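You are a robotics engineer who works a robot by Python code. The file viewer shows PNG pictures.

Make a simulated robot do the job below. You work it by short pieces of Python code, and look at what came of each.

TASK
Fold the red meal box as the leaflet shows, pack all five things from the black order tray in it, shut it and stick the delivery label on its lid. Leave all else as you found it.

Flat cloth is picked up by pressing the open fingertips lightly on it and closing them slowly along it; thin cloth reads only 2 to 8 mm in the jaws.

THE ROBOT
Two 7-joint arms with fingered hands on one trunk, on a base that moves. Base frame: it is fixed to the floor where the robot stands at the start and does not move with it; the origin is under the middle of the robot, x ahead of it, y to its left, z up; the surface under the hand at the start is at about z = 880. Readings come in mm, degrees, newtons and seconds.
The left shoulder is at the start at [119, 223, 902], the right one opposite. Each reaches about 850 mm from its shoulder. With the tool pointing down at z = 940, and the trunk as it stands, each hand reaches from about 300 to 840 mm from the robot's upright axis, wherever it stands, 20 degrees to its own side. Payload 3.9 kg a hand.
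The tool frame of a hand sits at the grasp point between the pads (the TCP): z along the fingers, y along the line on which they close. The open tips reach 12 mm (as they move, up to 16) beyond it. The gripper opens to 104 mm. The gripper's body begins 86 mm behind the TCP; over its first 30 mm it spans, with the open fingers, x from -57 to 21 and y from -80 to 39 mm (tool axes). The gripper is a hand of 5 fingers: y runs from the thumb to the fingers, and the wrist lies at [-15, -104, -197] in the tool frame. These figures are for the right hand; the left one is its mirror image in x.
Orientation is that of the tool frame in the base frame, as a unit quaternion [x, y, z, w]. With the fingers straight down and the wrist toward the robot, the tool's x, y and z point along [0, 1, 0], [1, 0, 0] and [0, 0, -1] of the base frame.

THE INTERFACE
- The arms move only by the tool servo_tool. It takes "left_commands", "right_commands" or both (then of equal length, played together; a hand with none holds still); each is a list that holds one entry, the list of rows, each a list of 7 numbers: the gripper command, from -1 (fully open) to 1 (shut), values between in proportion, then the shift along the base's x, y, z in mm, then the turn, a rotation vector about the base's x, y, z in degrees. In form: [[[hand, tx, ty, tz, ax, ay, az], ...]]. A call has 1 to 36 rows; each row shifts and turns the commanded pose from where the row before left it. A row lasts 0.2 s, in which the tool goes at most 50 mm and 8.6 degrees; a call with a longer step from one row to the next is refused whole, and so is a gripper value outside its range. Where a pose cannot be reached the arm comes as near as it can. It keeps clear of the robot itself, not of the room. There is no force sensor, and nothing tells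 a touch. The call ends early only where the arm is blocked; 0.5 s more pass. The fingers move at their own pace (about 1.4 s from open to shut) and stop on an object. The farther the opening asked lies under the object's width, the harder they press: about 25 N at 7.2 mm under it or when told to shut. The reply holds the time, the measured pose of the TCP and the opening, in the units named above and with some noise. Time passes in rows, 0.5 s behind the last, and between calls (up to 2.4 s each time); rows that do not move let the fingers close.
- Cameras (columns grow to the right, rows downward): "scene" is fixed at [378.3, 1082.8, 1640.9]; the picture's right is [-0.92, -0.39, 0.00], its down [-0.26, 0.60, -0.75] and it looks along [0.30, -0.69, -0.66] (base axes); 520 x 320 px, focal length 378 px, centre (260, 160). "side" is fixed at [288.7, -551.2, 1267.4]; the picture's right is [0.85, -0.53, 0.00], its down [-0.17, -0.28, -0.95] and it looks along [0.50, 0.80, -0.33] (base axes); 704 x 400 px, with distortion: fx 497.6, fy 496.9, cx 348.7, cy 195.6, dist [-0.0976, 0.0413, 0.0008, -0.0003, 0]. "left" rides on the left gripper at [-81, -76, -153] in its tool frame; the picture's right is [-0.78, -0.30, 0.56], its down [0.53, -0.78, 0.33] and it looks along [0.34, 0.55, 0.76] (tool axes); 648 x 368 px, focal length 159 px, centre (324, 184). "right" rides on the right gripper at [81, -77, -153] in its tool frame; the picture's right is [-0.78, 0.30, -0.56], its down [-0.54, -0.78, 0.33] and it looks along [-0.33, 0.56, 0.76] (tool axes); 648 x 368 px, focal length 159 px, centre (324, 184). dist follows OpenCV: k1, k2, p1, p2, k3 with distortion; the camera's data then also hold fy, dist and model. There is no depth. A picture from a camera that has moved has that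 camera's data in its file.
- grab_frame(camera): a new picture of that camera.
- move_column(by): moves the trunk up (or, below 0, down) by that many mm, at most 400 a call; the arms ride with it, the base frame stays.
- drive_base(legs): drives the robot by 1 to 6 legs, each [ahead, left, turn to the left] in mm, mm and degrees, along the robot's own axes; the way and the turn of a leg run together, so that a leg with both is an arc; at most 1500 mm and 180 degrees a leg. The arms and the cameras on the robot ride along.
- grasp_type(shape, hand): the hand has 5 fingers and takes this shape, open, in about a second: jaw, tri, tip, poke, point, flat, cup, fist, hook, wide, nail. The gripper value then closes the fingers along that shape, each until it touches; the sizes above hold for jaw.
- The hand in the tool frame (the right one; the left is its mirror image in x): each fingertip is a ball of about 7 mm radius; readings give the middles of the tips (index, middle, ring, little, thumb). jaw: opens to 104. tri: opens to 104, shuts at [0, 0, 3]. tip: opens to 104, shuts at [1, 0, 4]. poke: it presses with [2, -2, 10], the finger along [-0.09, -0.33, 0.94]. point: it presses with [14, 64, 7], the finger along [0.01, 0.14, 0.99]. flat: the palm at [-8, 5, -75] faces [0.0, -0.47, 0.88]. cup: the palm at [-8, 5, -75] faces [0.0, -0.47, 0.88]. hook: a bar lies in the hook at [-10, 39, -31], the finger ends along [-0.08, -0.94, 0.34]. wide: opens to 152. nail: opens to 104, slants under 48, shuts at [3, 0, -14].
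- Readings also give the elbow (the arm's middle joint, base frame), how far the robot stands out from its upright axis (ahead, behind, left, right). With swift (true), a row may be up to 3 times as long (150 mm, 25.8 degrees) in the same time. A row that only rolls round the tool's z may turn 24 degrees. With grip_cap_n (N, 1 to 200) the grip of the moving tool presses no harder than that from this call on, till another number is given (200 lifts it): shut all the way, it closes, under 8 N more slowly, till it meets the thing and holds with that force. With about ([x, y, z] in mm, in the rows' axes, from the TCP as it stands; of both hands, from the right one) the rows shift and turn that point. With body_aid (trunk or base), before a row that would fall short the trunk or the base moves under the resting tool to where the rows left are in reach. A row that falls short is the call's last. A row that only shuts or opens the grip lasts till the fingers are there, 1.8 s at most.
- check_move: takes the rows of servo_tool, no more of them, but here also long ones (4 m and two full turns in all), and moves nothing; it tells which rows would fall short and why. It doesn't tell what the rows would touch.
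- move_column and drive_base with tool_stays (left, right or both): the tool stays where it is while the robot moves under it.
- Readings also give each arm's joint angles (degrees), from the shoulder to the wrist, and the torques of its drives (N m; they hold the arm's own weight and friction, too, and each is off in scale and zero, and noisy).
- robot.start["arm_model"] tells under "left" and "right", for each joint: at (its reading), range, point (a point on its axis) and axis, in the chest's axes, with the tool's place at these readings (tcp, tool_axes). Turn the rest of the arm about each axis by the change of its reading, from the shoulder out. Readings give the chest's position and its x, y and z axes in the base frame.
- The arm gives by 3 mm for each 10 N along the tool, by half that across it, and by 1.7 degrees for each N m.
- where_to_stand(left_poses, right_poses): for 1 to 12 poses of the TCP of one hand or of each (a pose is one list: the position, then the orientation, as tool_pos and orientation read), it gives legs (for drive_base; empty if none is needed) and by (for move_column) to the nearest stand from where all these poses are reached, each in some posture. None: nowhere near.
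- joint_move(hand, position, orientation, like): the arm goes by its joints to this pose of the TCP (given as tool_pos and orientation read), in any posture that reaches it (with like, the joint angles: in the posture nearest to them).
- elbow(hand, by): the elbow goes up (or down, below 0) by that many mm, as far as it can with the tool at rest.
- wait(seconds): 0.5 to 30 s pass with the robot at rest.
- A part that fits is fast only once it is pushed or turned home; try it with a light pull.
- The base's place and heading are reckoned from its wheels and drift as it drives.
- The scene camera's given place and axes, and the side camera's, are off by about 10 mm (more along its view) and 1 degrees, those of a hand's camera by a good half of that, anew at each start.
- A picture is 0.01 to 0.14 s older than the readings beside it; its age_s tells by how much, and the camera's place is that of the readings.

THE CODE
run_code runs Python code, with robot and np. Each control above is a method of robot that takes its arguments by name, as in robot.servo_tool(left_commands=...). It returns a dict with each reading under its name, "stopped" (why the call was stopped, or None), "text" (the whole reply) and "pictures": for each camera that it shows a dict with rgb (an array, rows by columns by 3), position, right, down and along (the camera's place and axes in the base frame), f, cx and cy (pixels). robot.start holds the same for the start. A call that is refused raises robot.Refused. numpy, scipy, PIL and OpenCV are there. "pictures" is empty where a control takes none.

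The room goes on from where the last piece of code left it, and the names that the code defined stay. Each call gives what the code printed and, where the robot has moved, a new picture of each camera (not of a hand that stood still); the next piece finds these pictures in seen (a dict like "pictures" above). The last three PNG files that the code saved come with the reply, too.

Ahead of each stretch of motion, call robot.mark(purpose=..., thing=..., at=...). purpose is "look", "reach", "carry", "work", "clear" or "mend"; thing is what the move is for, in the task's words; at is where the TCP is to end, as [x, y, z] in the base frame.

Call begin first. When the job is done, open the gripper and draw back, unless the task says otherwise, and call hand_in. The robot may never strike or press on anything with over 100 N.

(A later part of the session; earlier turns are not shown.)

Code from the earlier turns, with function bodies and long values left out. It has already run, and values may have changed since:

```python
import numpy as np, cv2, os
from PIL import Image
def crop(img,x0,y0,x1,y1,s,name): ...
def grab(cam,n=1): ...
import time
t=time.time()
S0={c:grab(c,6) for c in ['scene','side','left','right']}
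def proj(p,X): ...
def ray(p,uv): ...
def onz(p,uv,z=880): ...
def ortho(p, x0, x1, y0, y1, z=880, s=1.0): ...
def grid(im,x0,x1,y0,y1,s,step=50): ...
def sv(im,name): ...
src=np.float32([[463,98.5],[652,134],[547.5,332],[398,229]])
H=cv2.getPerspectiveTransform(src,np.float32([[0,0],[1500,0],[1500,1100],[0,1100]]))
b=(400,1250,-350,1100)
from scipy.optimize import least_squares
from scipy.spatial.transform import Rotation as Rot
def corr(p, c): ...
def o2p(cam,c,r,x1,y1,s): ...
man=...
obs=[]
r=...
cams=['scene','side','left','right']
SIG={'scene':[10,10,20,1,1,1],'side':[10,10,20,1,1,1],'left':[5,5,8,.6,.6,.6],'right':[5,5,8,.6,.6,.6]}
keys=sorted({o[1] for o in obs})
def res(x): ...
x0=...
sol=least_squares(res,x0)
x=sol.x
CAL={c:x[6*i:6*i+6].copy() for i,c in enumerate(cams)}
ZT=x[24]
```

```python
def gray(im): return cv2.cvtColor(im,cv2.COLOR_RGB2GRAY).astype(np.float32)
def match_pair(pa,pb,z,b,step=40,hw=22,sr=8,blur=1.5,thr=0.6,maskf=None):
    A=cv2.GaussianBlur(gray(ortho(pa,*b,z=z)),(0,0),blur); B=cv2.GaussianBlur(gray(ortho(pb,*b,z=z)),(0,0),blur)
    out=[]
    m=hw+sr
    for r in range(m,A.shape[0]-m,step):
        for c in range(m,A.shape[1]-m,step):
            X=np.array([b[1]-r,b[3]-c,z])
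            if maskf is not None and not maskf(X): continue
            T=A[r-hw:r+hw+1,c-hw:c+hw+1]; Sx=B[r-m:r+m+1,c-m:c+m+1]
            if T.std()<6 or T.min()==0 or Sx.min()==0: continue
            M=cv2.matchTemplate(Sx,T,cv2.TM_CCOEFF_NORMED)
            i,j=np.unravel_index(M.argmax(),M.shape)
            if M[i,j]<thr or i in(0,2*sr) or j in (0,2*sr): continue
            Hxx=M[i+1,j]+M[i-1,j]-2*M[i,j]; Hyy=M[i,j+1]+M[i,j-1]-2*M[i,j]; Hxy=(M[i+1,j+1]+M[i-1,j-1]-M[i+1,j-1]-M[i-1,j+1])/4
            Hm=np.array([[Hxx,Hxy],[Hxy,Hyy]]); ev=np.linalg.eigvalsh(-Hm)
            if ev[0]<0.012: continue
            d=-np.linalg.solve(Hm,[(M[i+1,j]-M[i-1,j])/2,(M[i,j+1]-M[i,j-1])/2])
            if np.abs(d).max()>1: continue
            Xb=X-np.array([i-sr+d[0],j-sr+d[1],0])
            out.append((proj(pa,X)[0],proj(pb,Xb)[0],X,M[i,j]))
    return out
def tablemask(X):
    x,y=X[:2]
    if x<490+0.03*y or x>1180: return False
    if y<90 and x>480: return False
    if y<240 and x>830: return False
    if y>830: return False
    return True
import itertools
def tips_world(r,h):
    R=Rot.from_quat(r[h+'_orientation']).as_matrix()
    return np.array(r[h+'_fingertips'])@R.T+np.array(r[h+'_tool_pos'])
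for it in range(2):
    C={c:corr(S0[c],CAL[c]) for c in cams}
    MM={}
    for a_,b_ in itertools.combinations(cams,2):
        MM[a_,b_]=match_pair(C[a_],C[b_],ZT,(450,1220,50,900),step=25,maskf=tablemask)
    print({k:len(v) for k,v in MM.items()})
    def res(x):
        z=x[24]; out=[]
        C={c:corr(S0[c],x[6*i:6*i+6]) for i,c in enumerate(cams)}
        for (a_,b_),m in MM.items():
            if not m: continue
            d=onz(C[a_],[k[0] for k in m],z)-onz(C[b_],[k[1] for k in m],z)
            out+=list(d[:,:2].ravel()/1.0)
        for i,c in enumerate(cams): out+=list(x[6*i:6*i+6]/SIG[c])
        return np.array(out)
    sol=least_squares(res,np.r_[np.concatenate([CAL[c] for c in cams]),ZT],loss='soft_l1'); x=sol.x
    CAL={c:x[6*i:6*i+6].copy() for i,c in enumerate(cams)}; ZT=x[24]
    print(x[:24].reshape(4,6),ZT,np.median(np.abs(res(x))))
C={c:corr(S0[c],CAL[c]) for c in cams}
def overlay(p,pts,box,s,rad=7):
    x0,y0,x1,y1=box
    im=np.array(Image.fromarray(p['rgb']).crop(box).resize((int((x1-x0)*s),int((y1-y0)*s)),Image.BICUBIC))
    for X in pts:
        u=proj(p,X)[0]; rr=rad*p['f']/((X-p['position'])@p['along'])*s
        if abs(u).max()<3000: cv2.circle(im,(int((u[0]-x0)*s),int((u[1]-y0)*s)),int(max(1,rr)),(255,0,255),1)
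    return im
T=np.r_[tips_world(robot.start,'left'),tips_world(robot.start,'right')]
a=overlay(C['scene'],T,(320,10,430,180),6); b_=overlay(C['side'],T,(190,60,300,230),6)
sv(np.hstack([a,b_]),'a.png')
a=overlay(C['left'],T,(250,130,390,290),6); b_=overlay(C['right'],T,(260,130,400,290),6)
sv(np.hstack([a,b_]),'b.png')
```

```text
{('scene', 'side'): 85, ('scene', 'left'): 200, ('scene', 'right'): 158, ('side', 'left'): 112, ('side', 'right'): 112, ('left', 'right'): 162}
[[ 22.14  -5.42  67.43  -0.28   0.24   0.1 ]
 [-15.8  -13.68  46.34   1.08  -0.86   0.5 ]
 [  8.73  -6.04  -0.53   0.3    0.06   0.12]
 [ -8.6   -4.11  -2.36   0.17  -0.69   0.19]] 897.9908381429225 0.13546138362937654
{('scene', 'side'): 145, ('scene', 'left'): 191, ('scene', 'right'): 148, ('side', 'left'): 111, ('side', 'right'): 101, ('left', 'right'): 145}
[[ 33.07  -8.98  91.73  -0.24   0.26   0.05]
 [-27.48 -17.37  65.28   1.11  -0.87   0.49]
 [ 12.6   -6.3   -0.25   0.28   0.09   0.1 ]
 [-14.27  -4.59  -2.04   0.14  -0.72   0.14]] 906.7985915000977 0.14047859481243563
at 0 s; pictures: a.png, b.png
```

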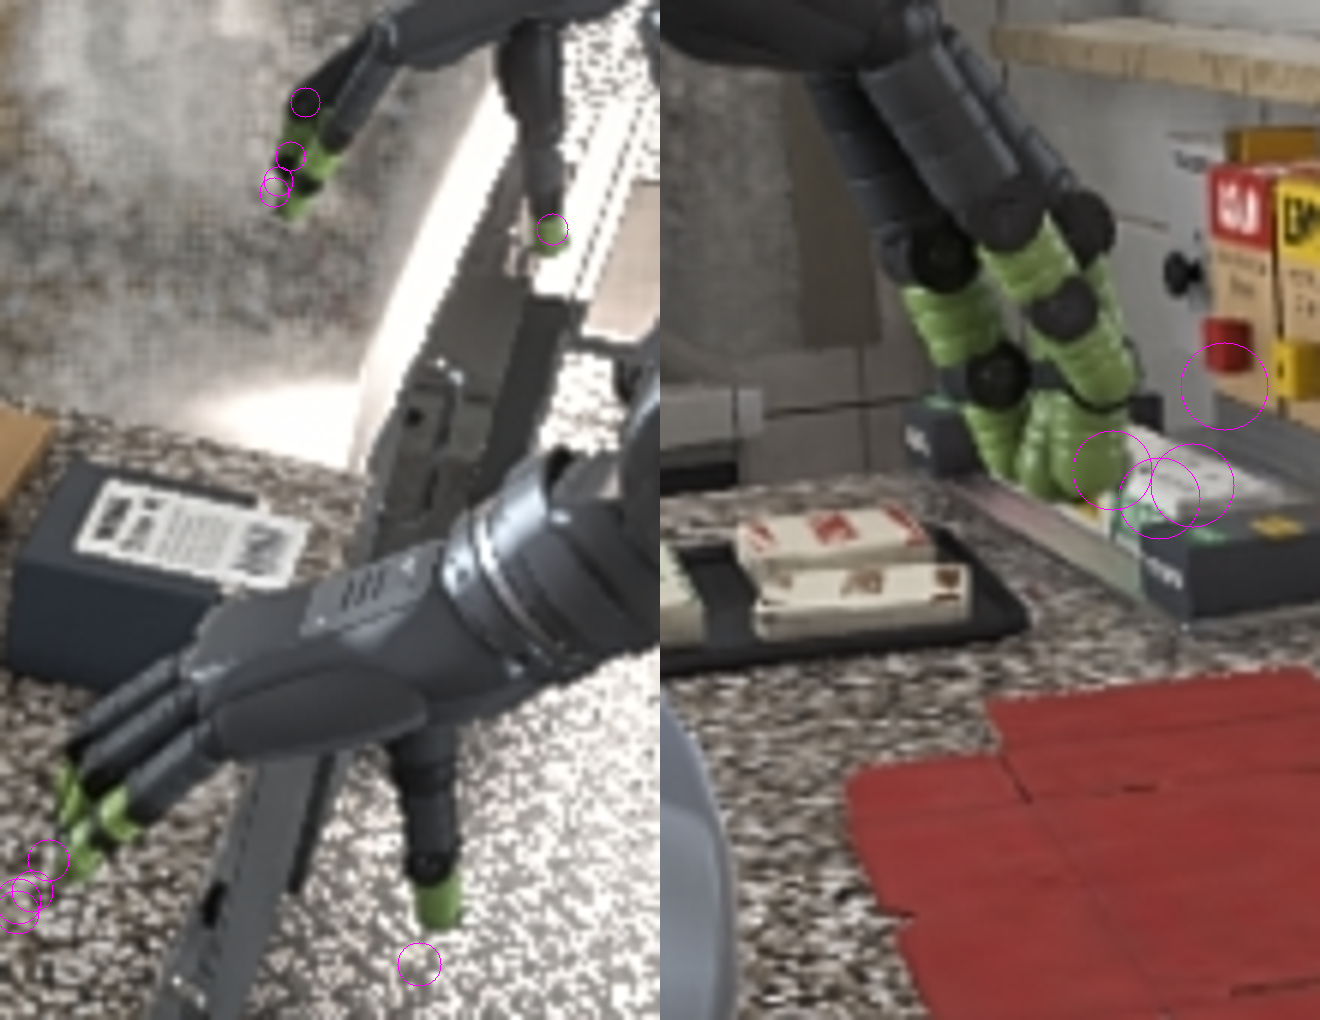

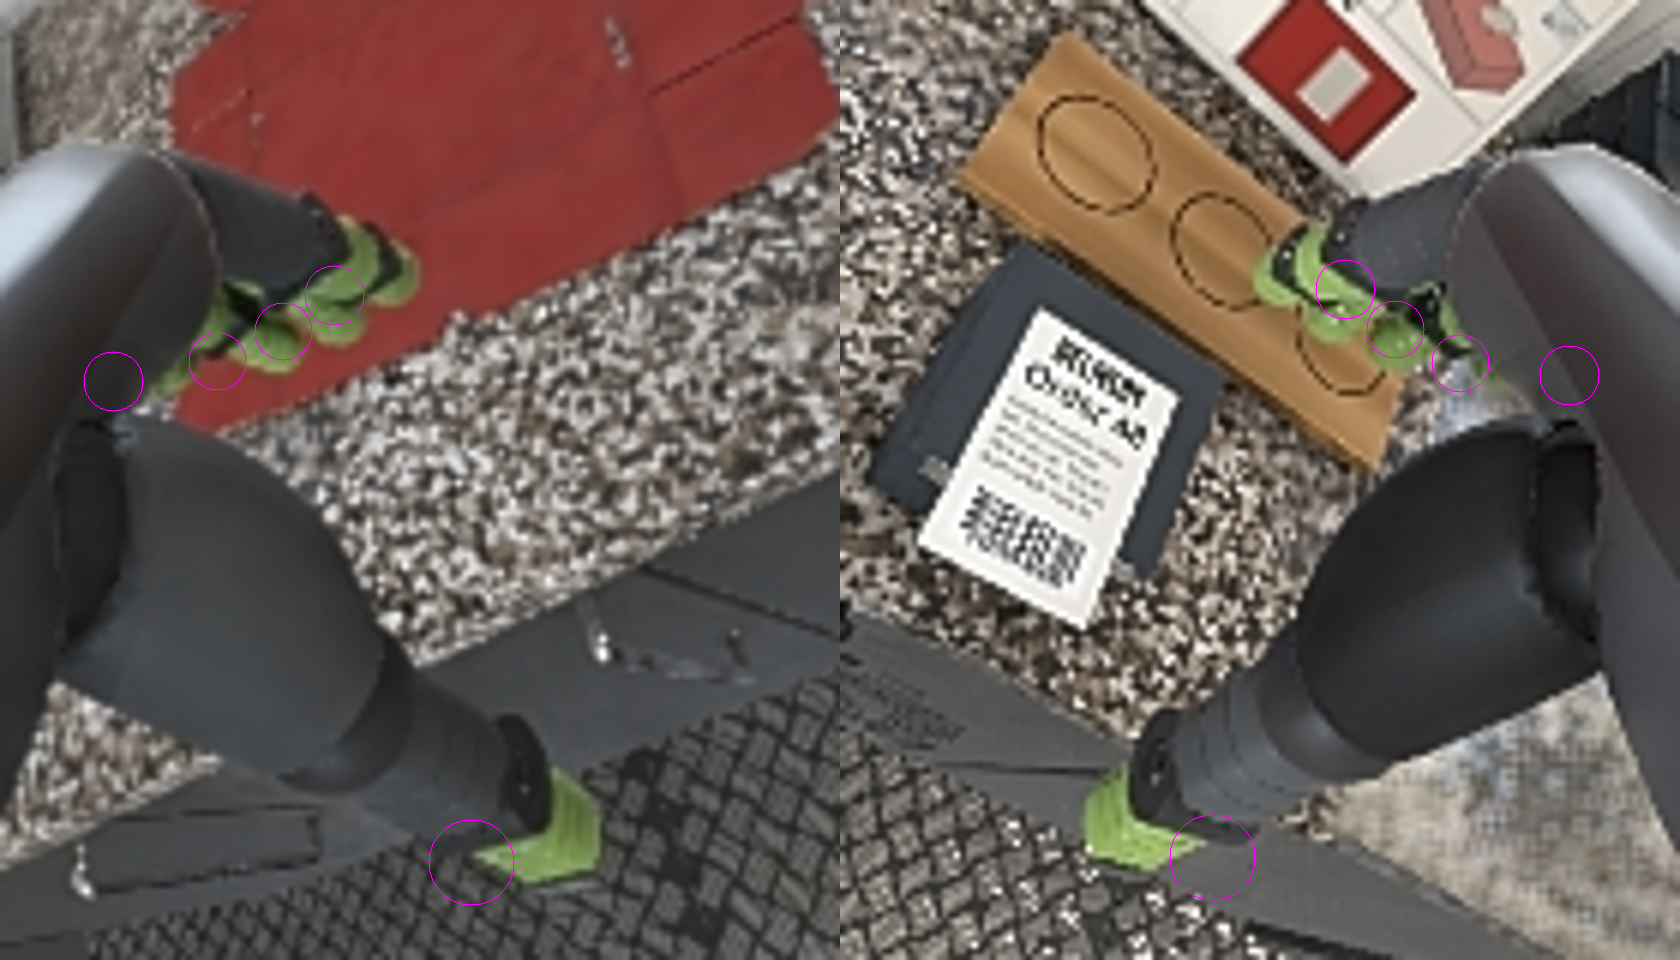

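```python
TL=tips_world(robot.start,'left');TR=tips_world(robot.start,'right')
tipobs=[('scene',TL[4],(392.8,161.3),1),('scene',TR[4],(411.7,49.7),1),('side',TR[2],(261.3,138),1.5),('side',TR[1],(254.2,138.7),2),('side',TR[3],(265,122.5),2),
('left',TL[0],(315.5,176.7),1.5),('left',TL[1],(306.7,183),1.5),('left',TL[2],(294.7,188),1.5),('left',TL[4],(343.3,270.8),3),
('right',TR[0],(333.3,176.7),1.5),('right',TR[1],(341.7,183),1.5),('right',TR[2],(352.8,187.5),1.5),('right',TR[4],(307.5,269.2),3)]
def res(x):
    z=x[24]; out=[]
    C={c:corr(S0[c],x[6*i:6*i+6]) for i,c in enumerate(cams)}
    for (a_,b_),m in MM.items():
        ua=np.array([k[0] for k in m]);ub=np.array([k[1] for k in m])
        X=(onz(C[a_],ua,z)+onz(C[b_],ub,z))/2
        out+=list((proj(C[a_],X)-ua).ravel()/0.4)+list((proj(C[b_],X)-ub).ravel()/0.4)
    for c,X,uv,s in tipobs: out+=list((proj(C[c],X)[0]-uv)/s)
    for i,c in enumerate(cams): out+=list(x[6*i:6*i+6]/SIG[c])
    return np.array(out)
sol=least_squares(res,np.r_[np.zeros(24),875],loss='soft_l1'); x=sol.x
CAL={c:x[6*i:6*i+6].copy() for i,c in enumerate(cams)}; ZT=x[24]
print(x[:24].reshape(4,6),ZT,np.median(np.abs(res(x)))); print(res(x)[-50:-24])
C={c:corr(S0[c],CAL[c]) for c in cams}
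b=(420,1250,100,900)
sv(grid(ortho(C['scene'],*b,z=ZT+2,s=1.6),*b,1.6),'a.png')
sv(grid(ortho(C['left'],*b,z=ZT+2,s=1.6),*b,1.6),'b.png')
```

```text
[[-1.84  5.24 19.51 -0.25  0.48  0.25]
 [-1.18 -4.92  8.53  1.11 -0.58  0.58]
 [-0.75 -1.81 -1.7   0.43  0.17  0.33]
 [ 0.09 -2.53 -6.86 -0.02 -0.62  0.38]] 880.8301492648469 0.06387926920881526
[ 0.32  0.79  0.31  0.61 -0.57 -0.78  0.88  0.04 -0.14 -0.3  -0.19 -0.11 -0.07 -0.32  0.5  -0.23 -0.36 -0.7  -0.02 -0.12  0.04 -0.05 -0.18  0.7   0.19 -0.5 ]
at 0 s; pictures: a.png, b.png
```

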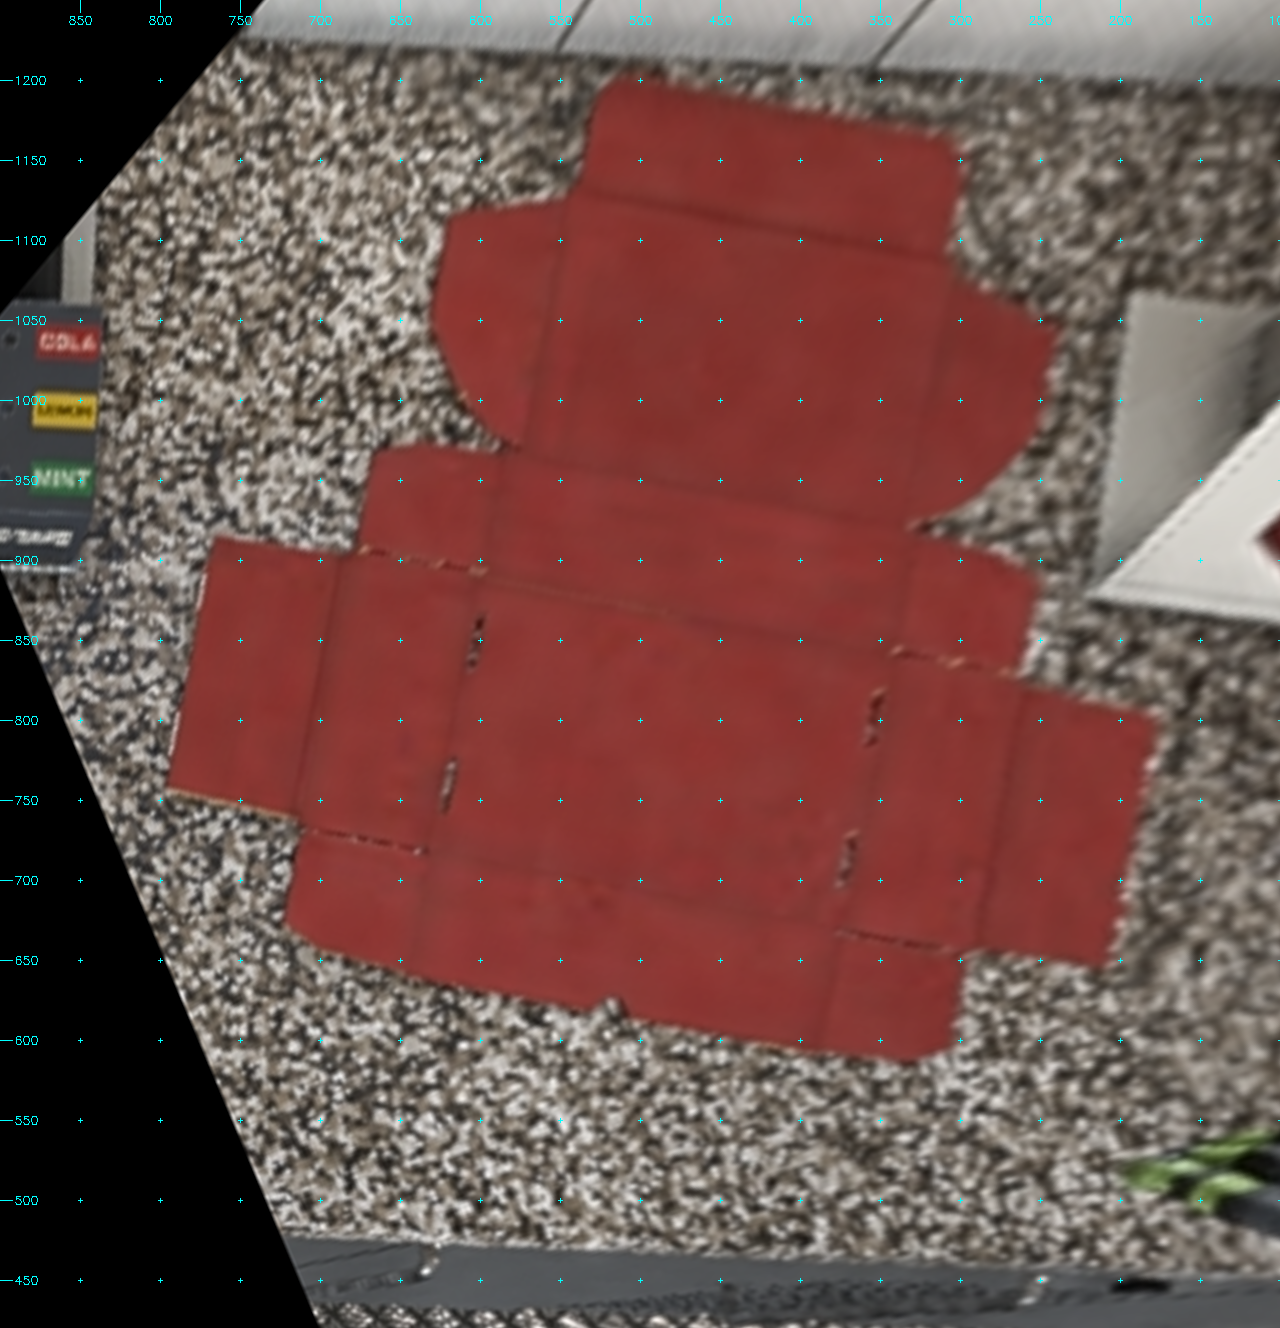

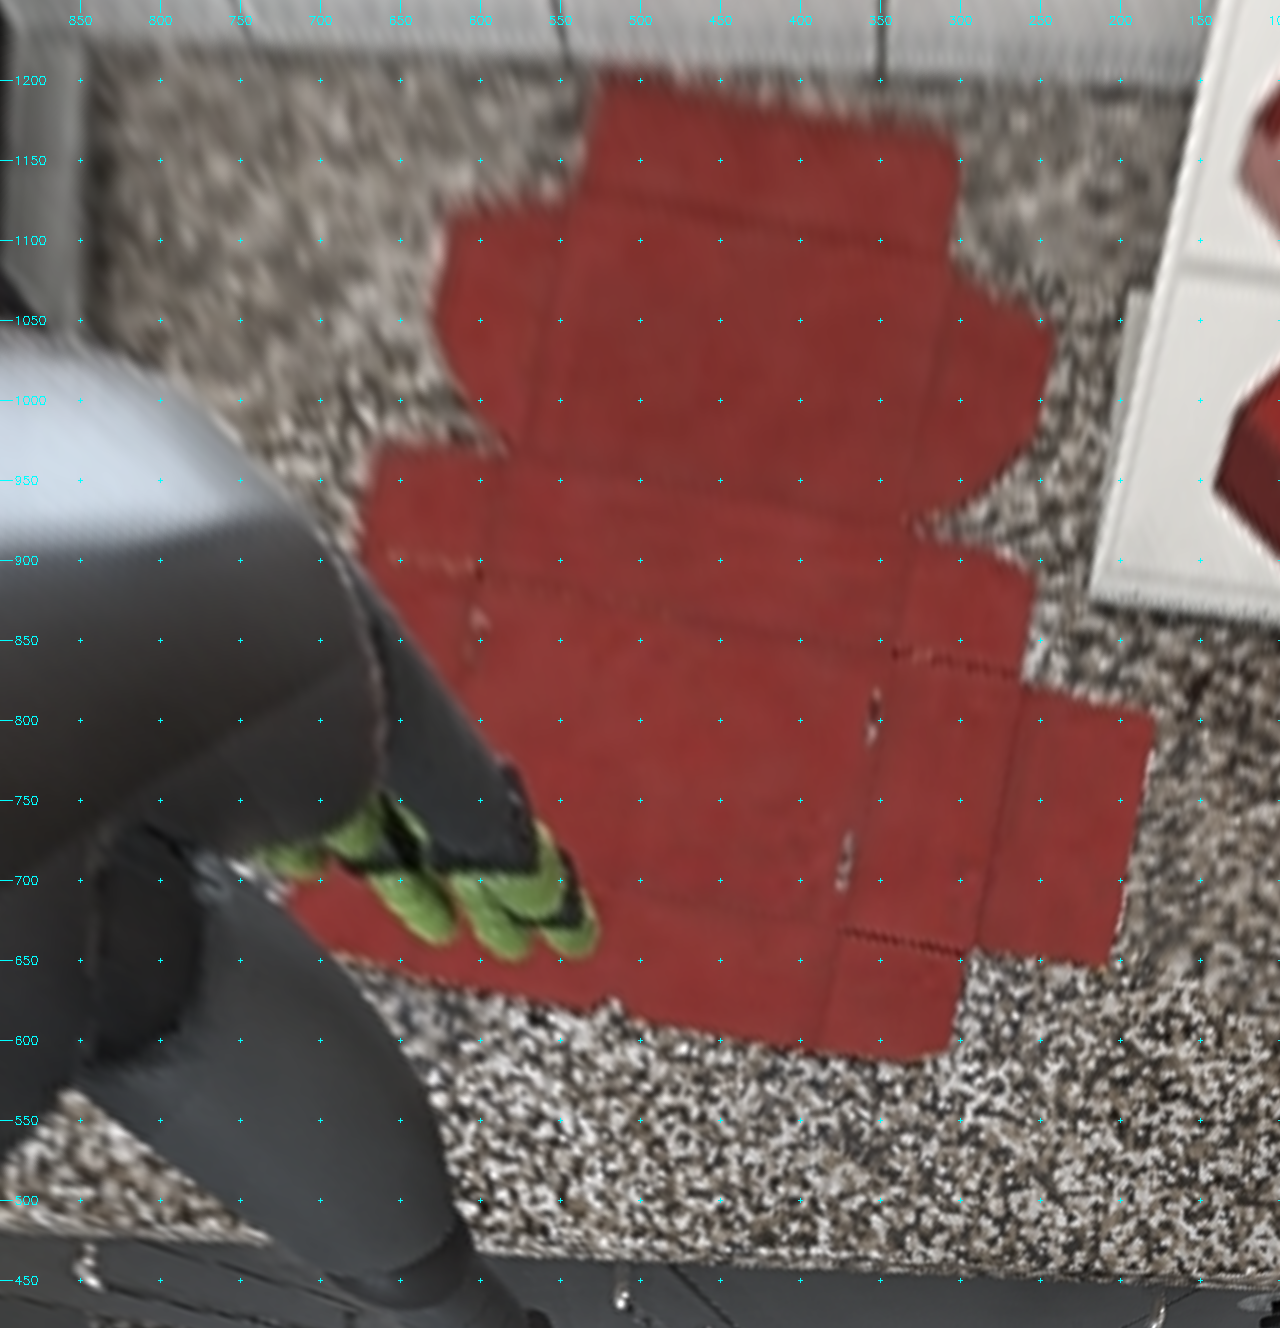

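```python
class Fr:
    def __init__(s,x,y,a,z=880.): s.o=np.array([x,y,z],float); s.a=a; s.R=Rot.from_euler('z',a,degrees=True).as_matrix()
    def w(s,P): return np.asarray(P,float)@s.R.T+s.o
    def l(s,P): return (np.asarray(P,float)-s.o)@s.R
def orthoF(p,F,u0,u1,v0,v1,h=2,s=1.0):
    us=u1-np.arange(int((u1-u0)*s))/s; vs=v1-np.arange(int((v1-v0)*s))/s
    U,V=np.meshgrid(us,vs,indexing='ij')
    u=proj(p,F.w(np.stack([U.ravel(),V.ravel(),np.full(U.size,h)],-1))).reshape(U.shape+(2,)).astype(np.float32)
    return cv2.remap(p['rgb'],u[...,0]-0.5,u[...,1]-0.5,cv2.INTER_CUBIC)
def redness(im):
    f=im.astype(np.float32); return (f[...,0]-(f[...,1]+f[...,2])/2)/(f.sum(-1)/3+10)
F0=Fr(780,486,-10.8)
b=(-200,440,-340,340); s=2
ims={c:orthoF(C[c],F0,*b,h=2.5,s=s) for c in cams}
def enh(im,lo=95,hi=165):
    r=im[...,0].astype(np.float32); g=np.clip((r-lo)/(hi-lo),0,1)*255
    m=redness(im)>0.5
    out=np.stack([g,g,g],-1); out[~m]=(0,0,90); return out.astype(np.uint8)
sv(grid(enh(ims['scene'],110,155),*b,s,20*2.5),'a.png')
base=ims['scene'].copy()
for c,col in zip(cams,[(255,255,0),(0,255,0),(0,255,255),(255,0,255)]):
    m=(cv2.GaussianBlur(redness(ims[c]),(0,0),2)>0.5).astype(np.uint8)
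    cs,_=cv2.findContours(m,cv2.RETR_EXTERNAL,cv2.CHAIN_APPROX_NONE)
    cv2.drawContours(base,[max(cs,key=cv2.contourArea)],-1,col,1)
sv(grid(base,*b,s),'b.png')
sv(grid(enh(ims['right'],115,175),*b,s),'c.png')
```

```text
at 0 s; pictures: a.png, b.png, c.png
```

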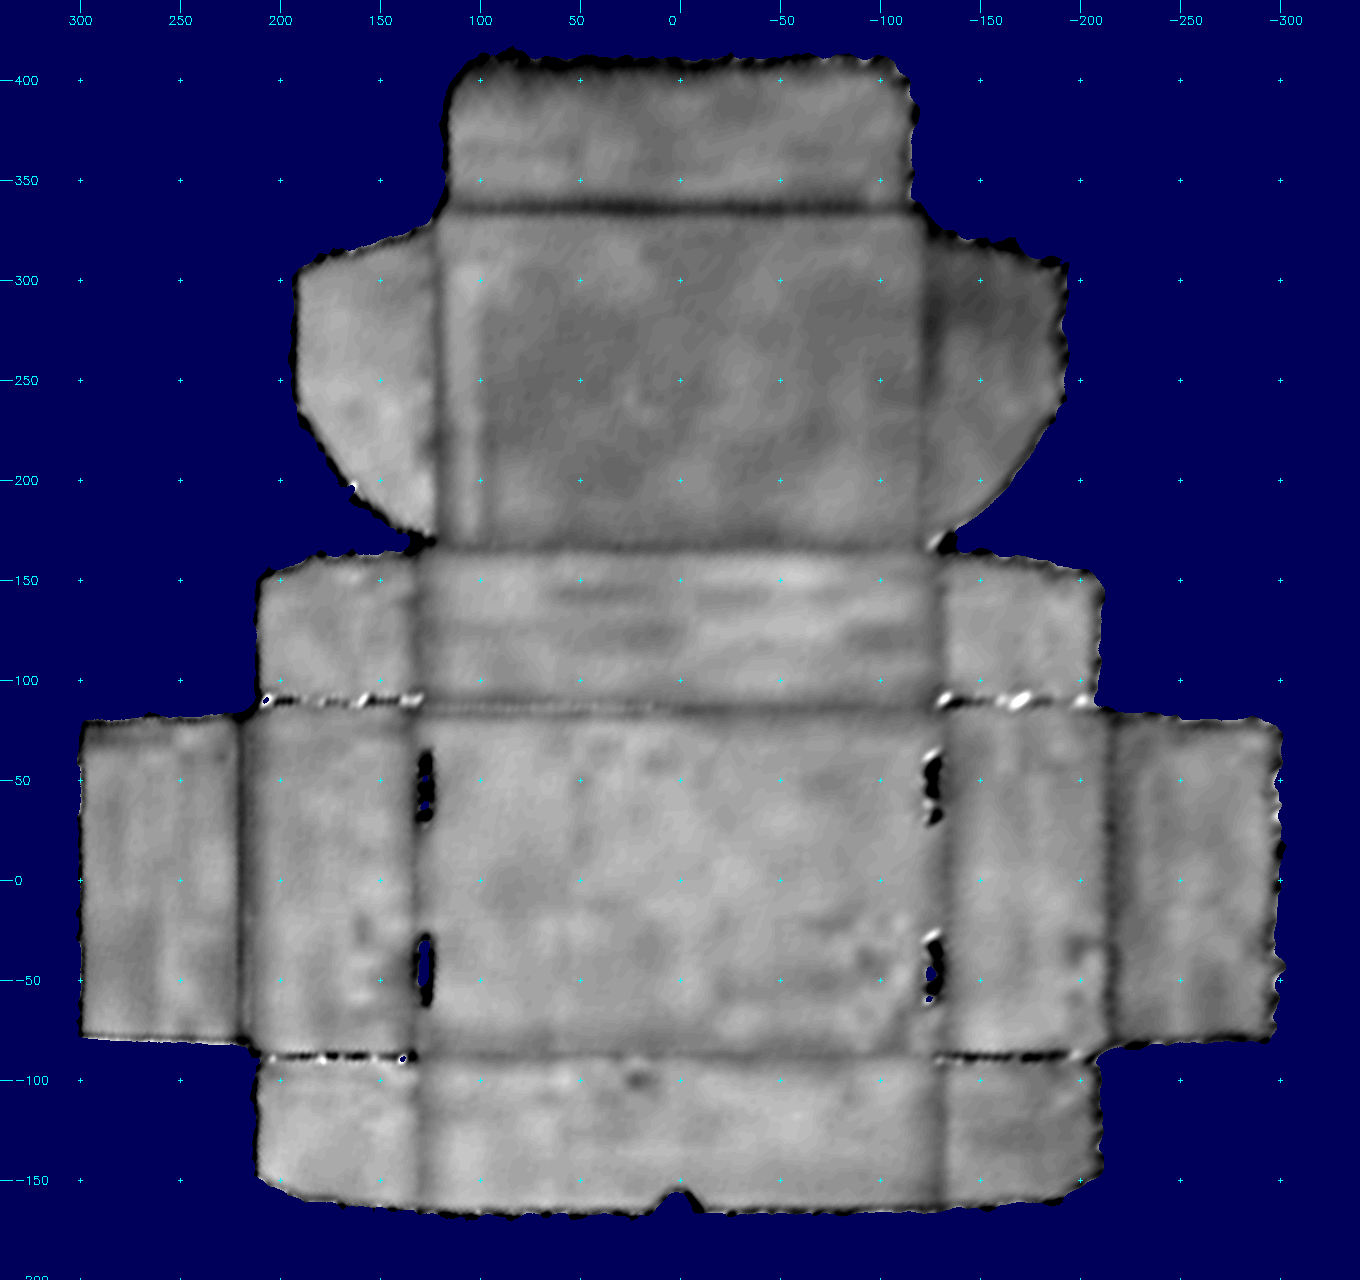

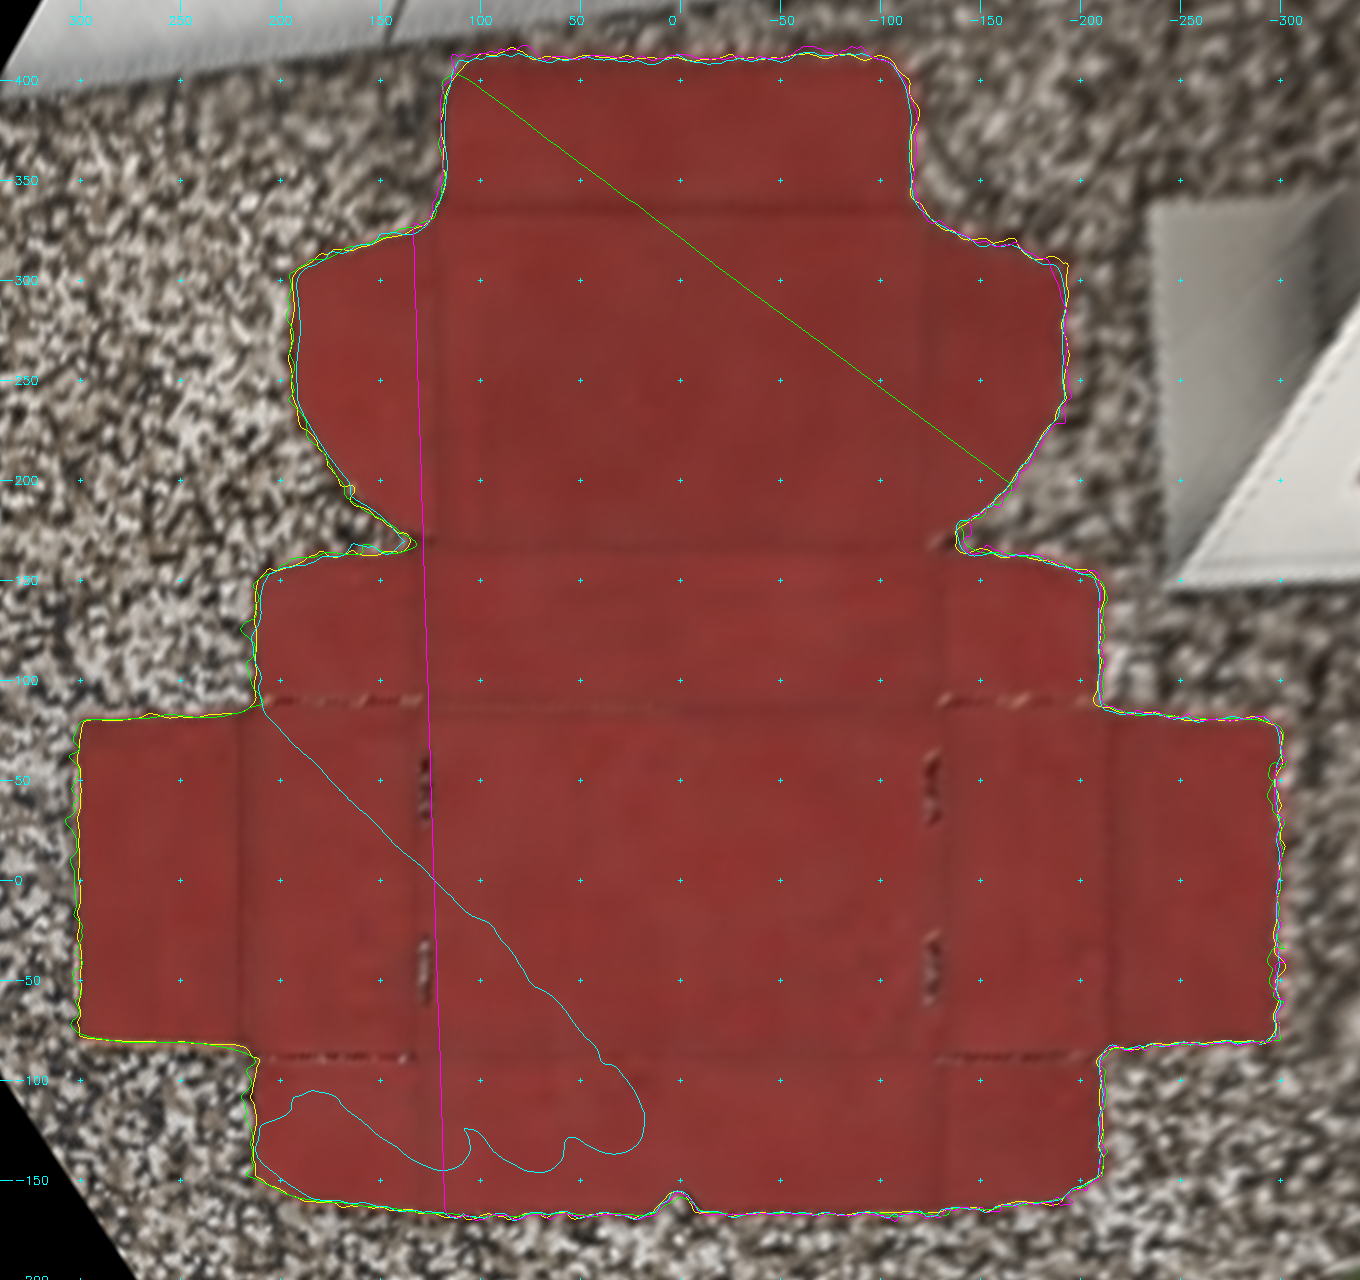

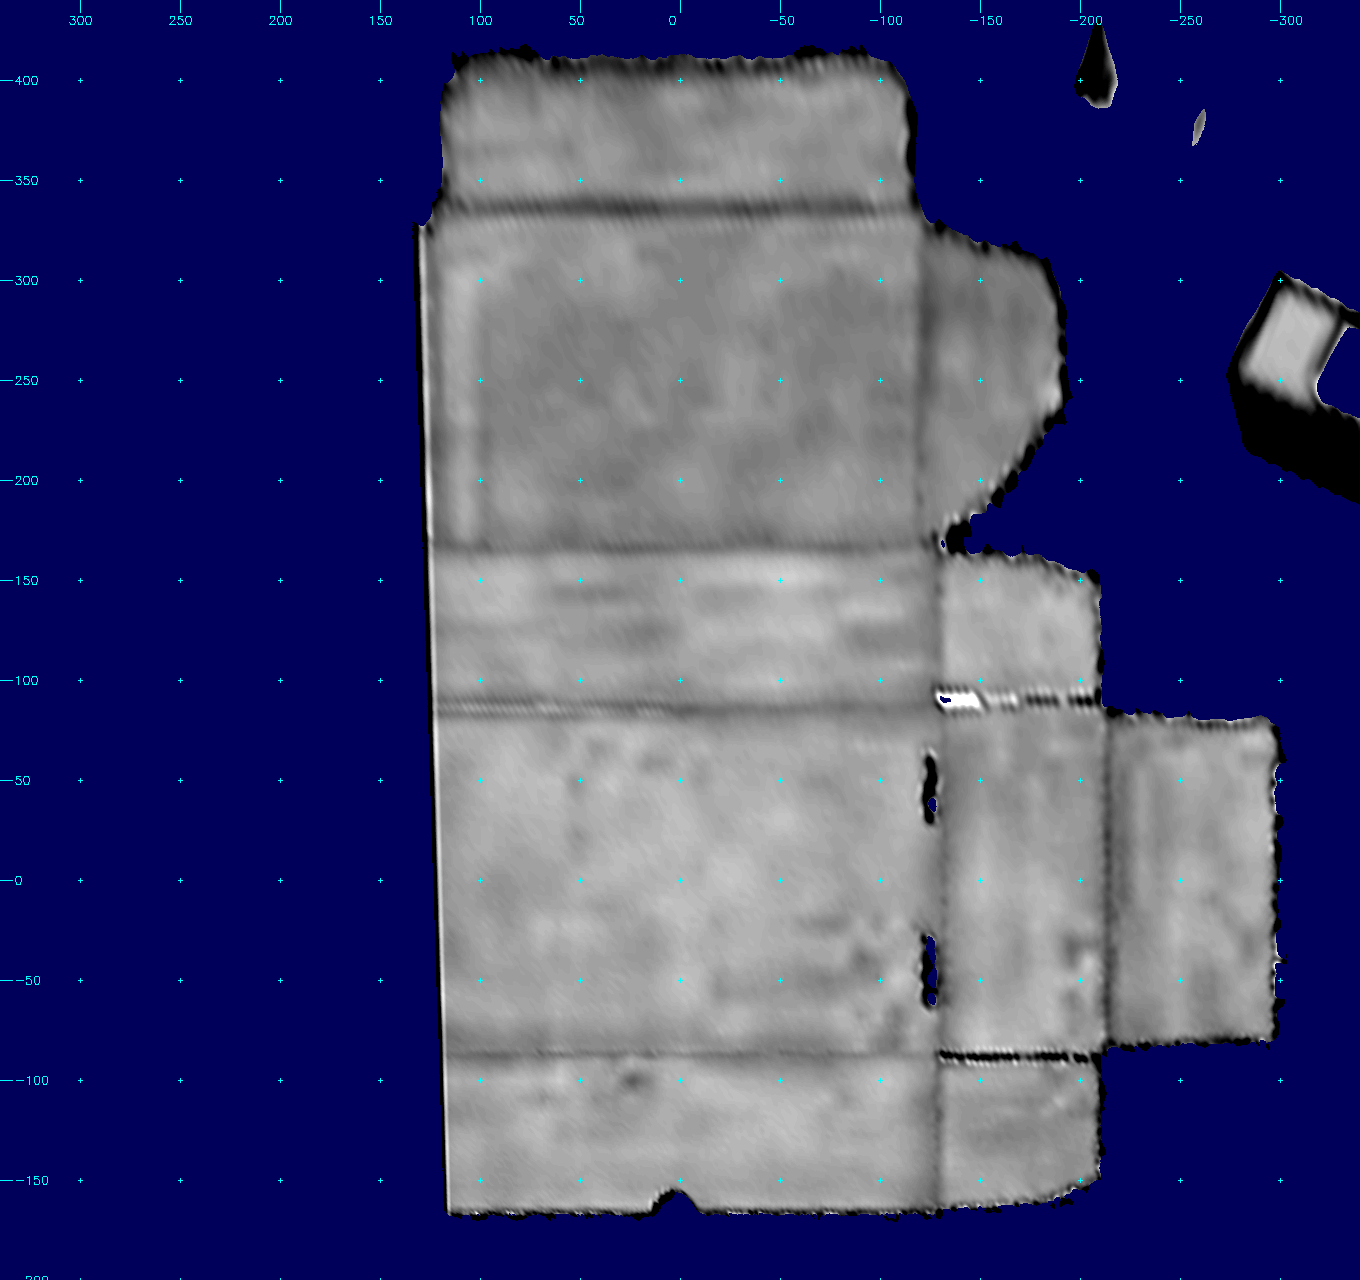

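```python
b=(-500,900,-500,1800)
a=grid(ortho(C['left'],*b,z=0,s=0.6),*b,0.6,step=200)
sv(a,'a.png')
crop(S0['left']['rgb'],0,0,648,368,2.4,'b.png')
crop(S0['side']['rgb'],150,120,300,185,10,'c.png')
def quat(R): return Rot.from_matrix(R).as_quat().tolist()
R0=np.array([[0,1,0],[1,0,0],[0,0,-1.]]).T
def ori(yaw=0,pitch=0,roll=0):
    # yaw about z; pitch>0 swings the tool z forward (toward the fingers' side); roll about the heading
    return Rot.from_euler('z',yaw,degrees=True).as_matrix()@Rot.from_euler('x',roll,degrees=True).as_matrix()@Rot.from_euler('y',-pitch,degrees=True).as_matrix()@R0
Lp=[list(F0.w(p))+quat(ori(F0.a+y,pt)) for p,y,pt in [((20,60,5),-30,0),((-170,60,5),0,20),((0,300,5),-90,20),((250,200,5),-90,20),((0,100,40),-90,0)]]
Rp=[list(F0.w(p))+quat(ori(F0.a+y,pt)) for p,y,pt in [((20,-60,5),30,0),((-170,-60,5),0,20),((0,-300,5),90,20),((0,-100,40),90,0)]]
print(robot.where_to_stand(left_poses=Lp,right_poses=Rp)['text'])
```

```text
legs: None
by: None
at 0 s; pictures: scene, side, a.png, b.png, c.png
```

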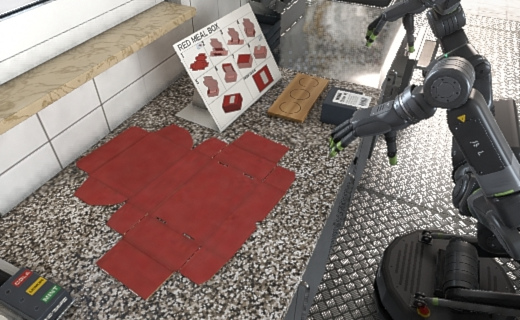

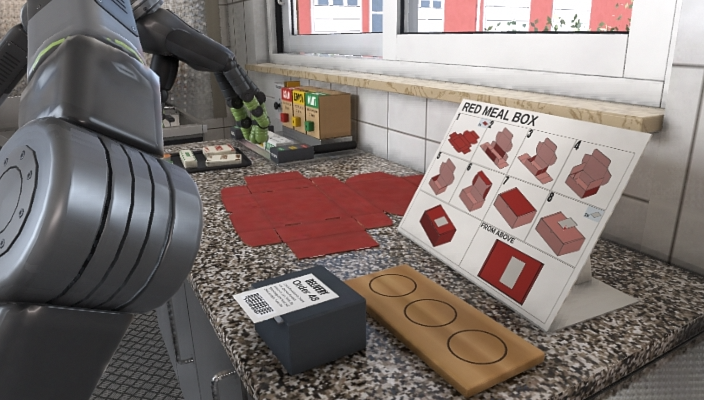

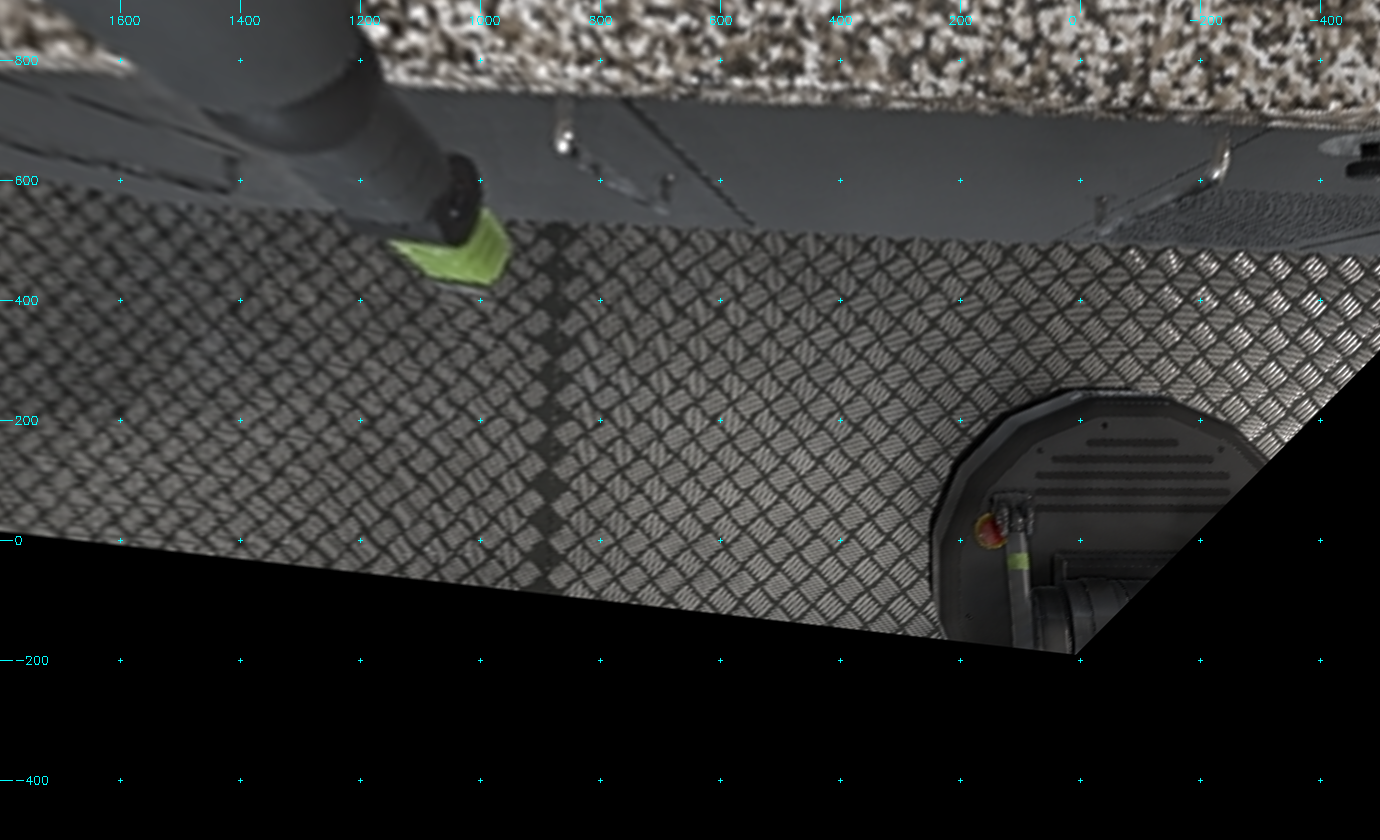

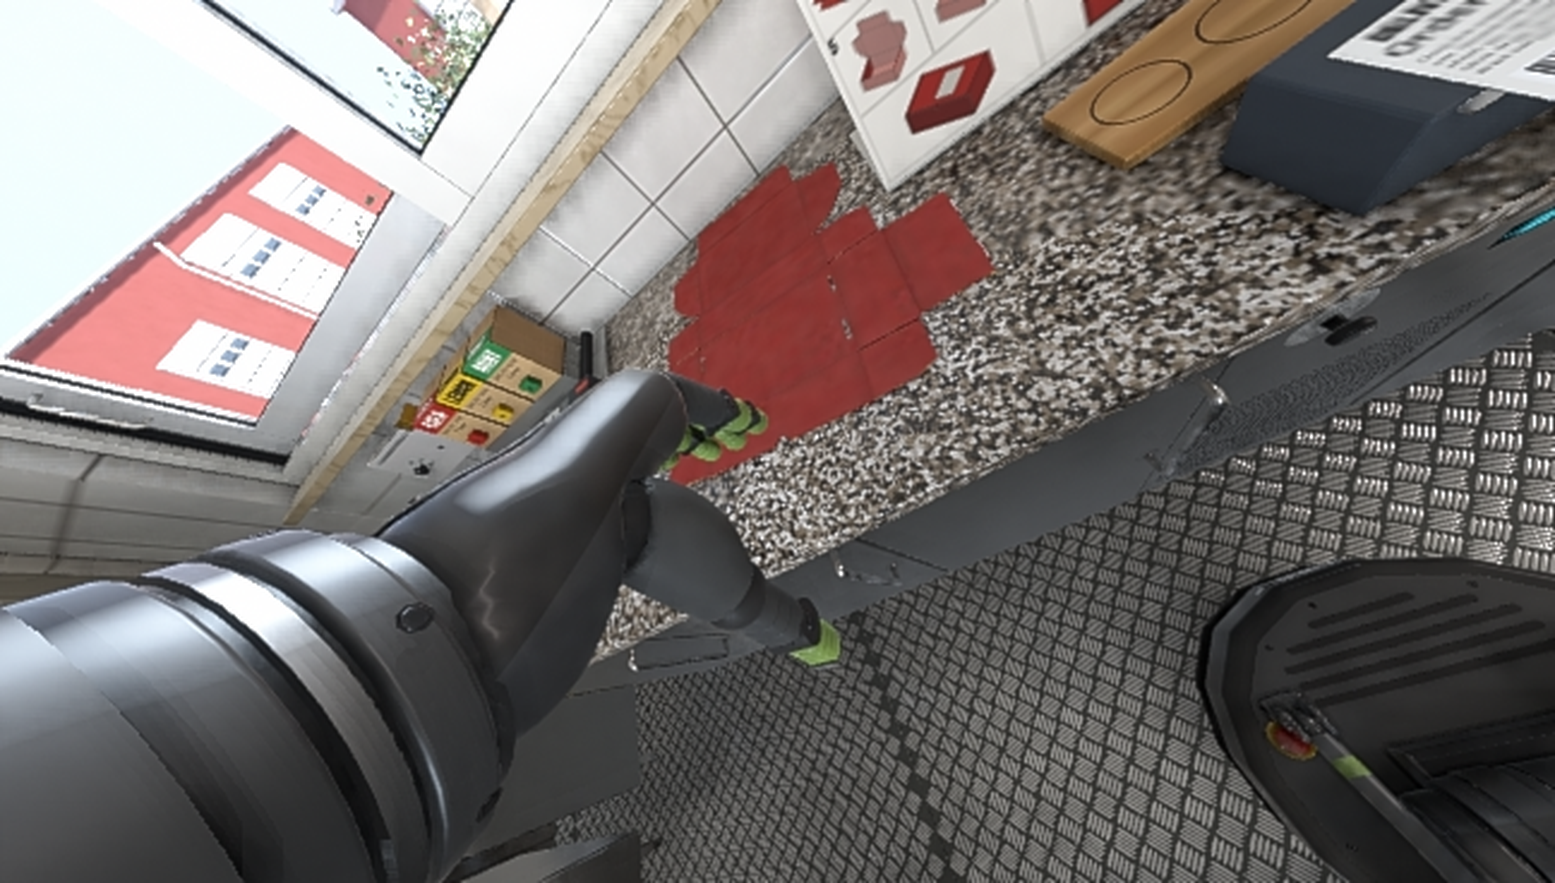

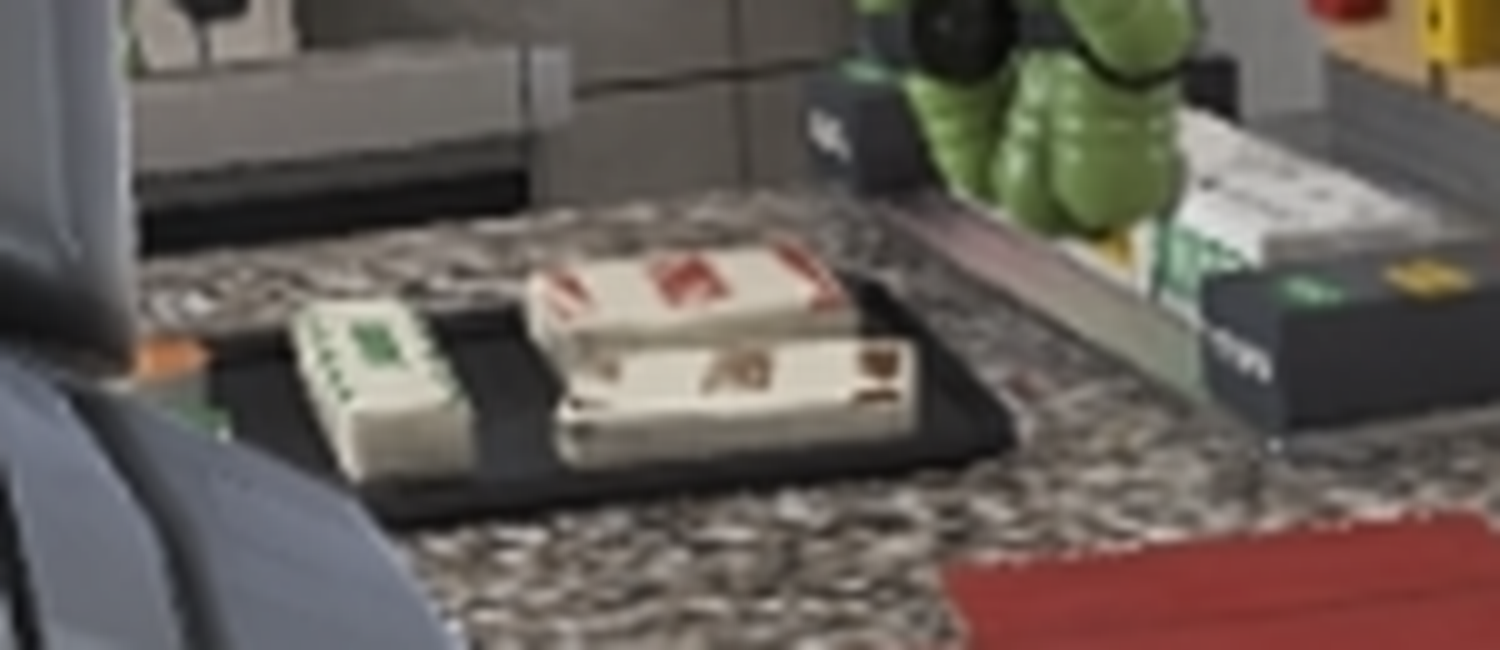

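```python
robot.mark(purpose='reach',thing='red meal box',at=[415,440,1117])
LAST=robot.start
def show(r):
    global LAST
    LAST=r
    print('t',r.get('time_s'),'stopped:',r.get('stopped'))
    for h in('left','right'):
        print(h,r[h+'_tool_pos'],r[h+'_orientation'],r[h+'_shape'],r[h+'_opening'],'q',r[h+'_joint angles'],'elb',r[h+'_elbow'])
r=robot.move_column(by=290,tool_stays='both')
show(r); print(r['text'])
```

```text
t 4.7 stopped: None
left [415.2, 440.3, 1117.3] [0.707, 0.708, -0.001, 0.0] jaw 103.7 q [2.0, 91.8, 13.7, 112.0, 82.9, -69.3, 24.2] elb [33.4, 548.8, 1242.1]
right [435.3, -0.7, 1163.3] [0.707, 0.707, -0.001, 0.001] jaw 103.7 q [119.4, 20.1, -96.9, 108.3, -100.3, 83.3, -90.7] elb [291.5, -319.8, 1376.8]
time_s: 4.7
left_tool_pos: [415.2, 440.3, 1117.3]
left_orientation: [0.707, 0.708, -0.001, 0.0]
left_opening: 103.7
left_shape: jaw
left_fingertips: [[-5.7, 58.2, 3.6], [10.6, 59.1, 4.0], [28.0, 59.6, -0.9], [43.4, 57.0, -19.1], [0.0, -59.6, 1.7]]
left_joint angles: [2.0, 91.8, 13.7, 112.0, 82.9, -69.3, 24.2]
left_joint torques: [8.73, 17.32, 5.34, -0.46, -0.35, 1.0, 0.03]
left_elbow: [33.4, 548.8, 1242.1]
right_tool_pos: [435.3, -0.7, 1163.3]
right_orientation: [0.707, 0.707, -0.001, 0.001]
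right_opening: 103.7
right_shape: jaw
right_fingertips: [[6.5, 58.1, 2.4], [-10.9, 59.4, 4.6], [-28.0, 58.3, -0.5], [-43.7, 58.1, -19.3], [-0.4, -59.3, 1.4]]
right_joint angles: [119.4, 20.1, -96.9, 108.3, -100.3, 83.3, -90.7]
right_joint torques: [14.31, 0.94, 6.84, -2.05, -0.66, -0.14, -0.04]
right_elbow: [291.5, -319.8, 1376.8]
trunk travel left (down, up): [-345.0, 47.0]
robot x, y, heading: [-2.4, -2.0, -0.3]
stands out: [512.0, 340.0, 616.0, 374.0]
chest position: [-28.4, 3.0, 1228.7]
chest axes: [[0.9999, 0.0, -0.0103], [0.0, 1.0, -0.0019], [0.0103, 0.0019, 0.9999]]
at 5 s; pictures: scene, side
```

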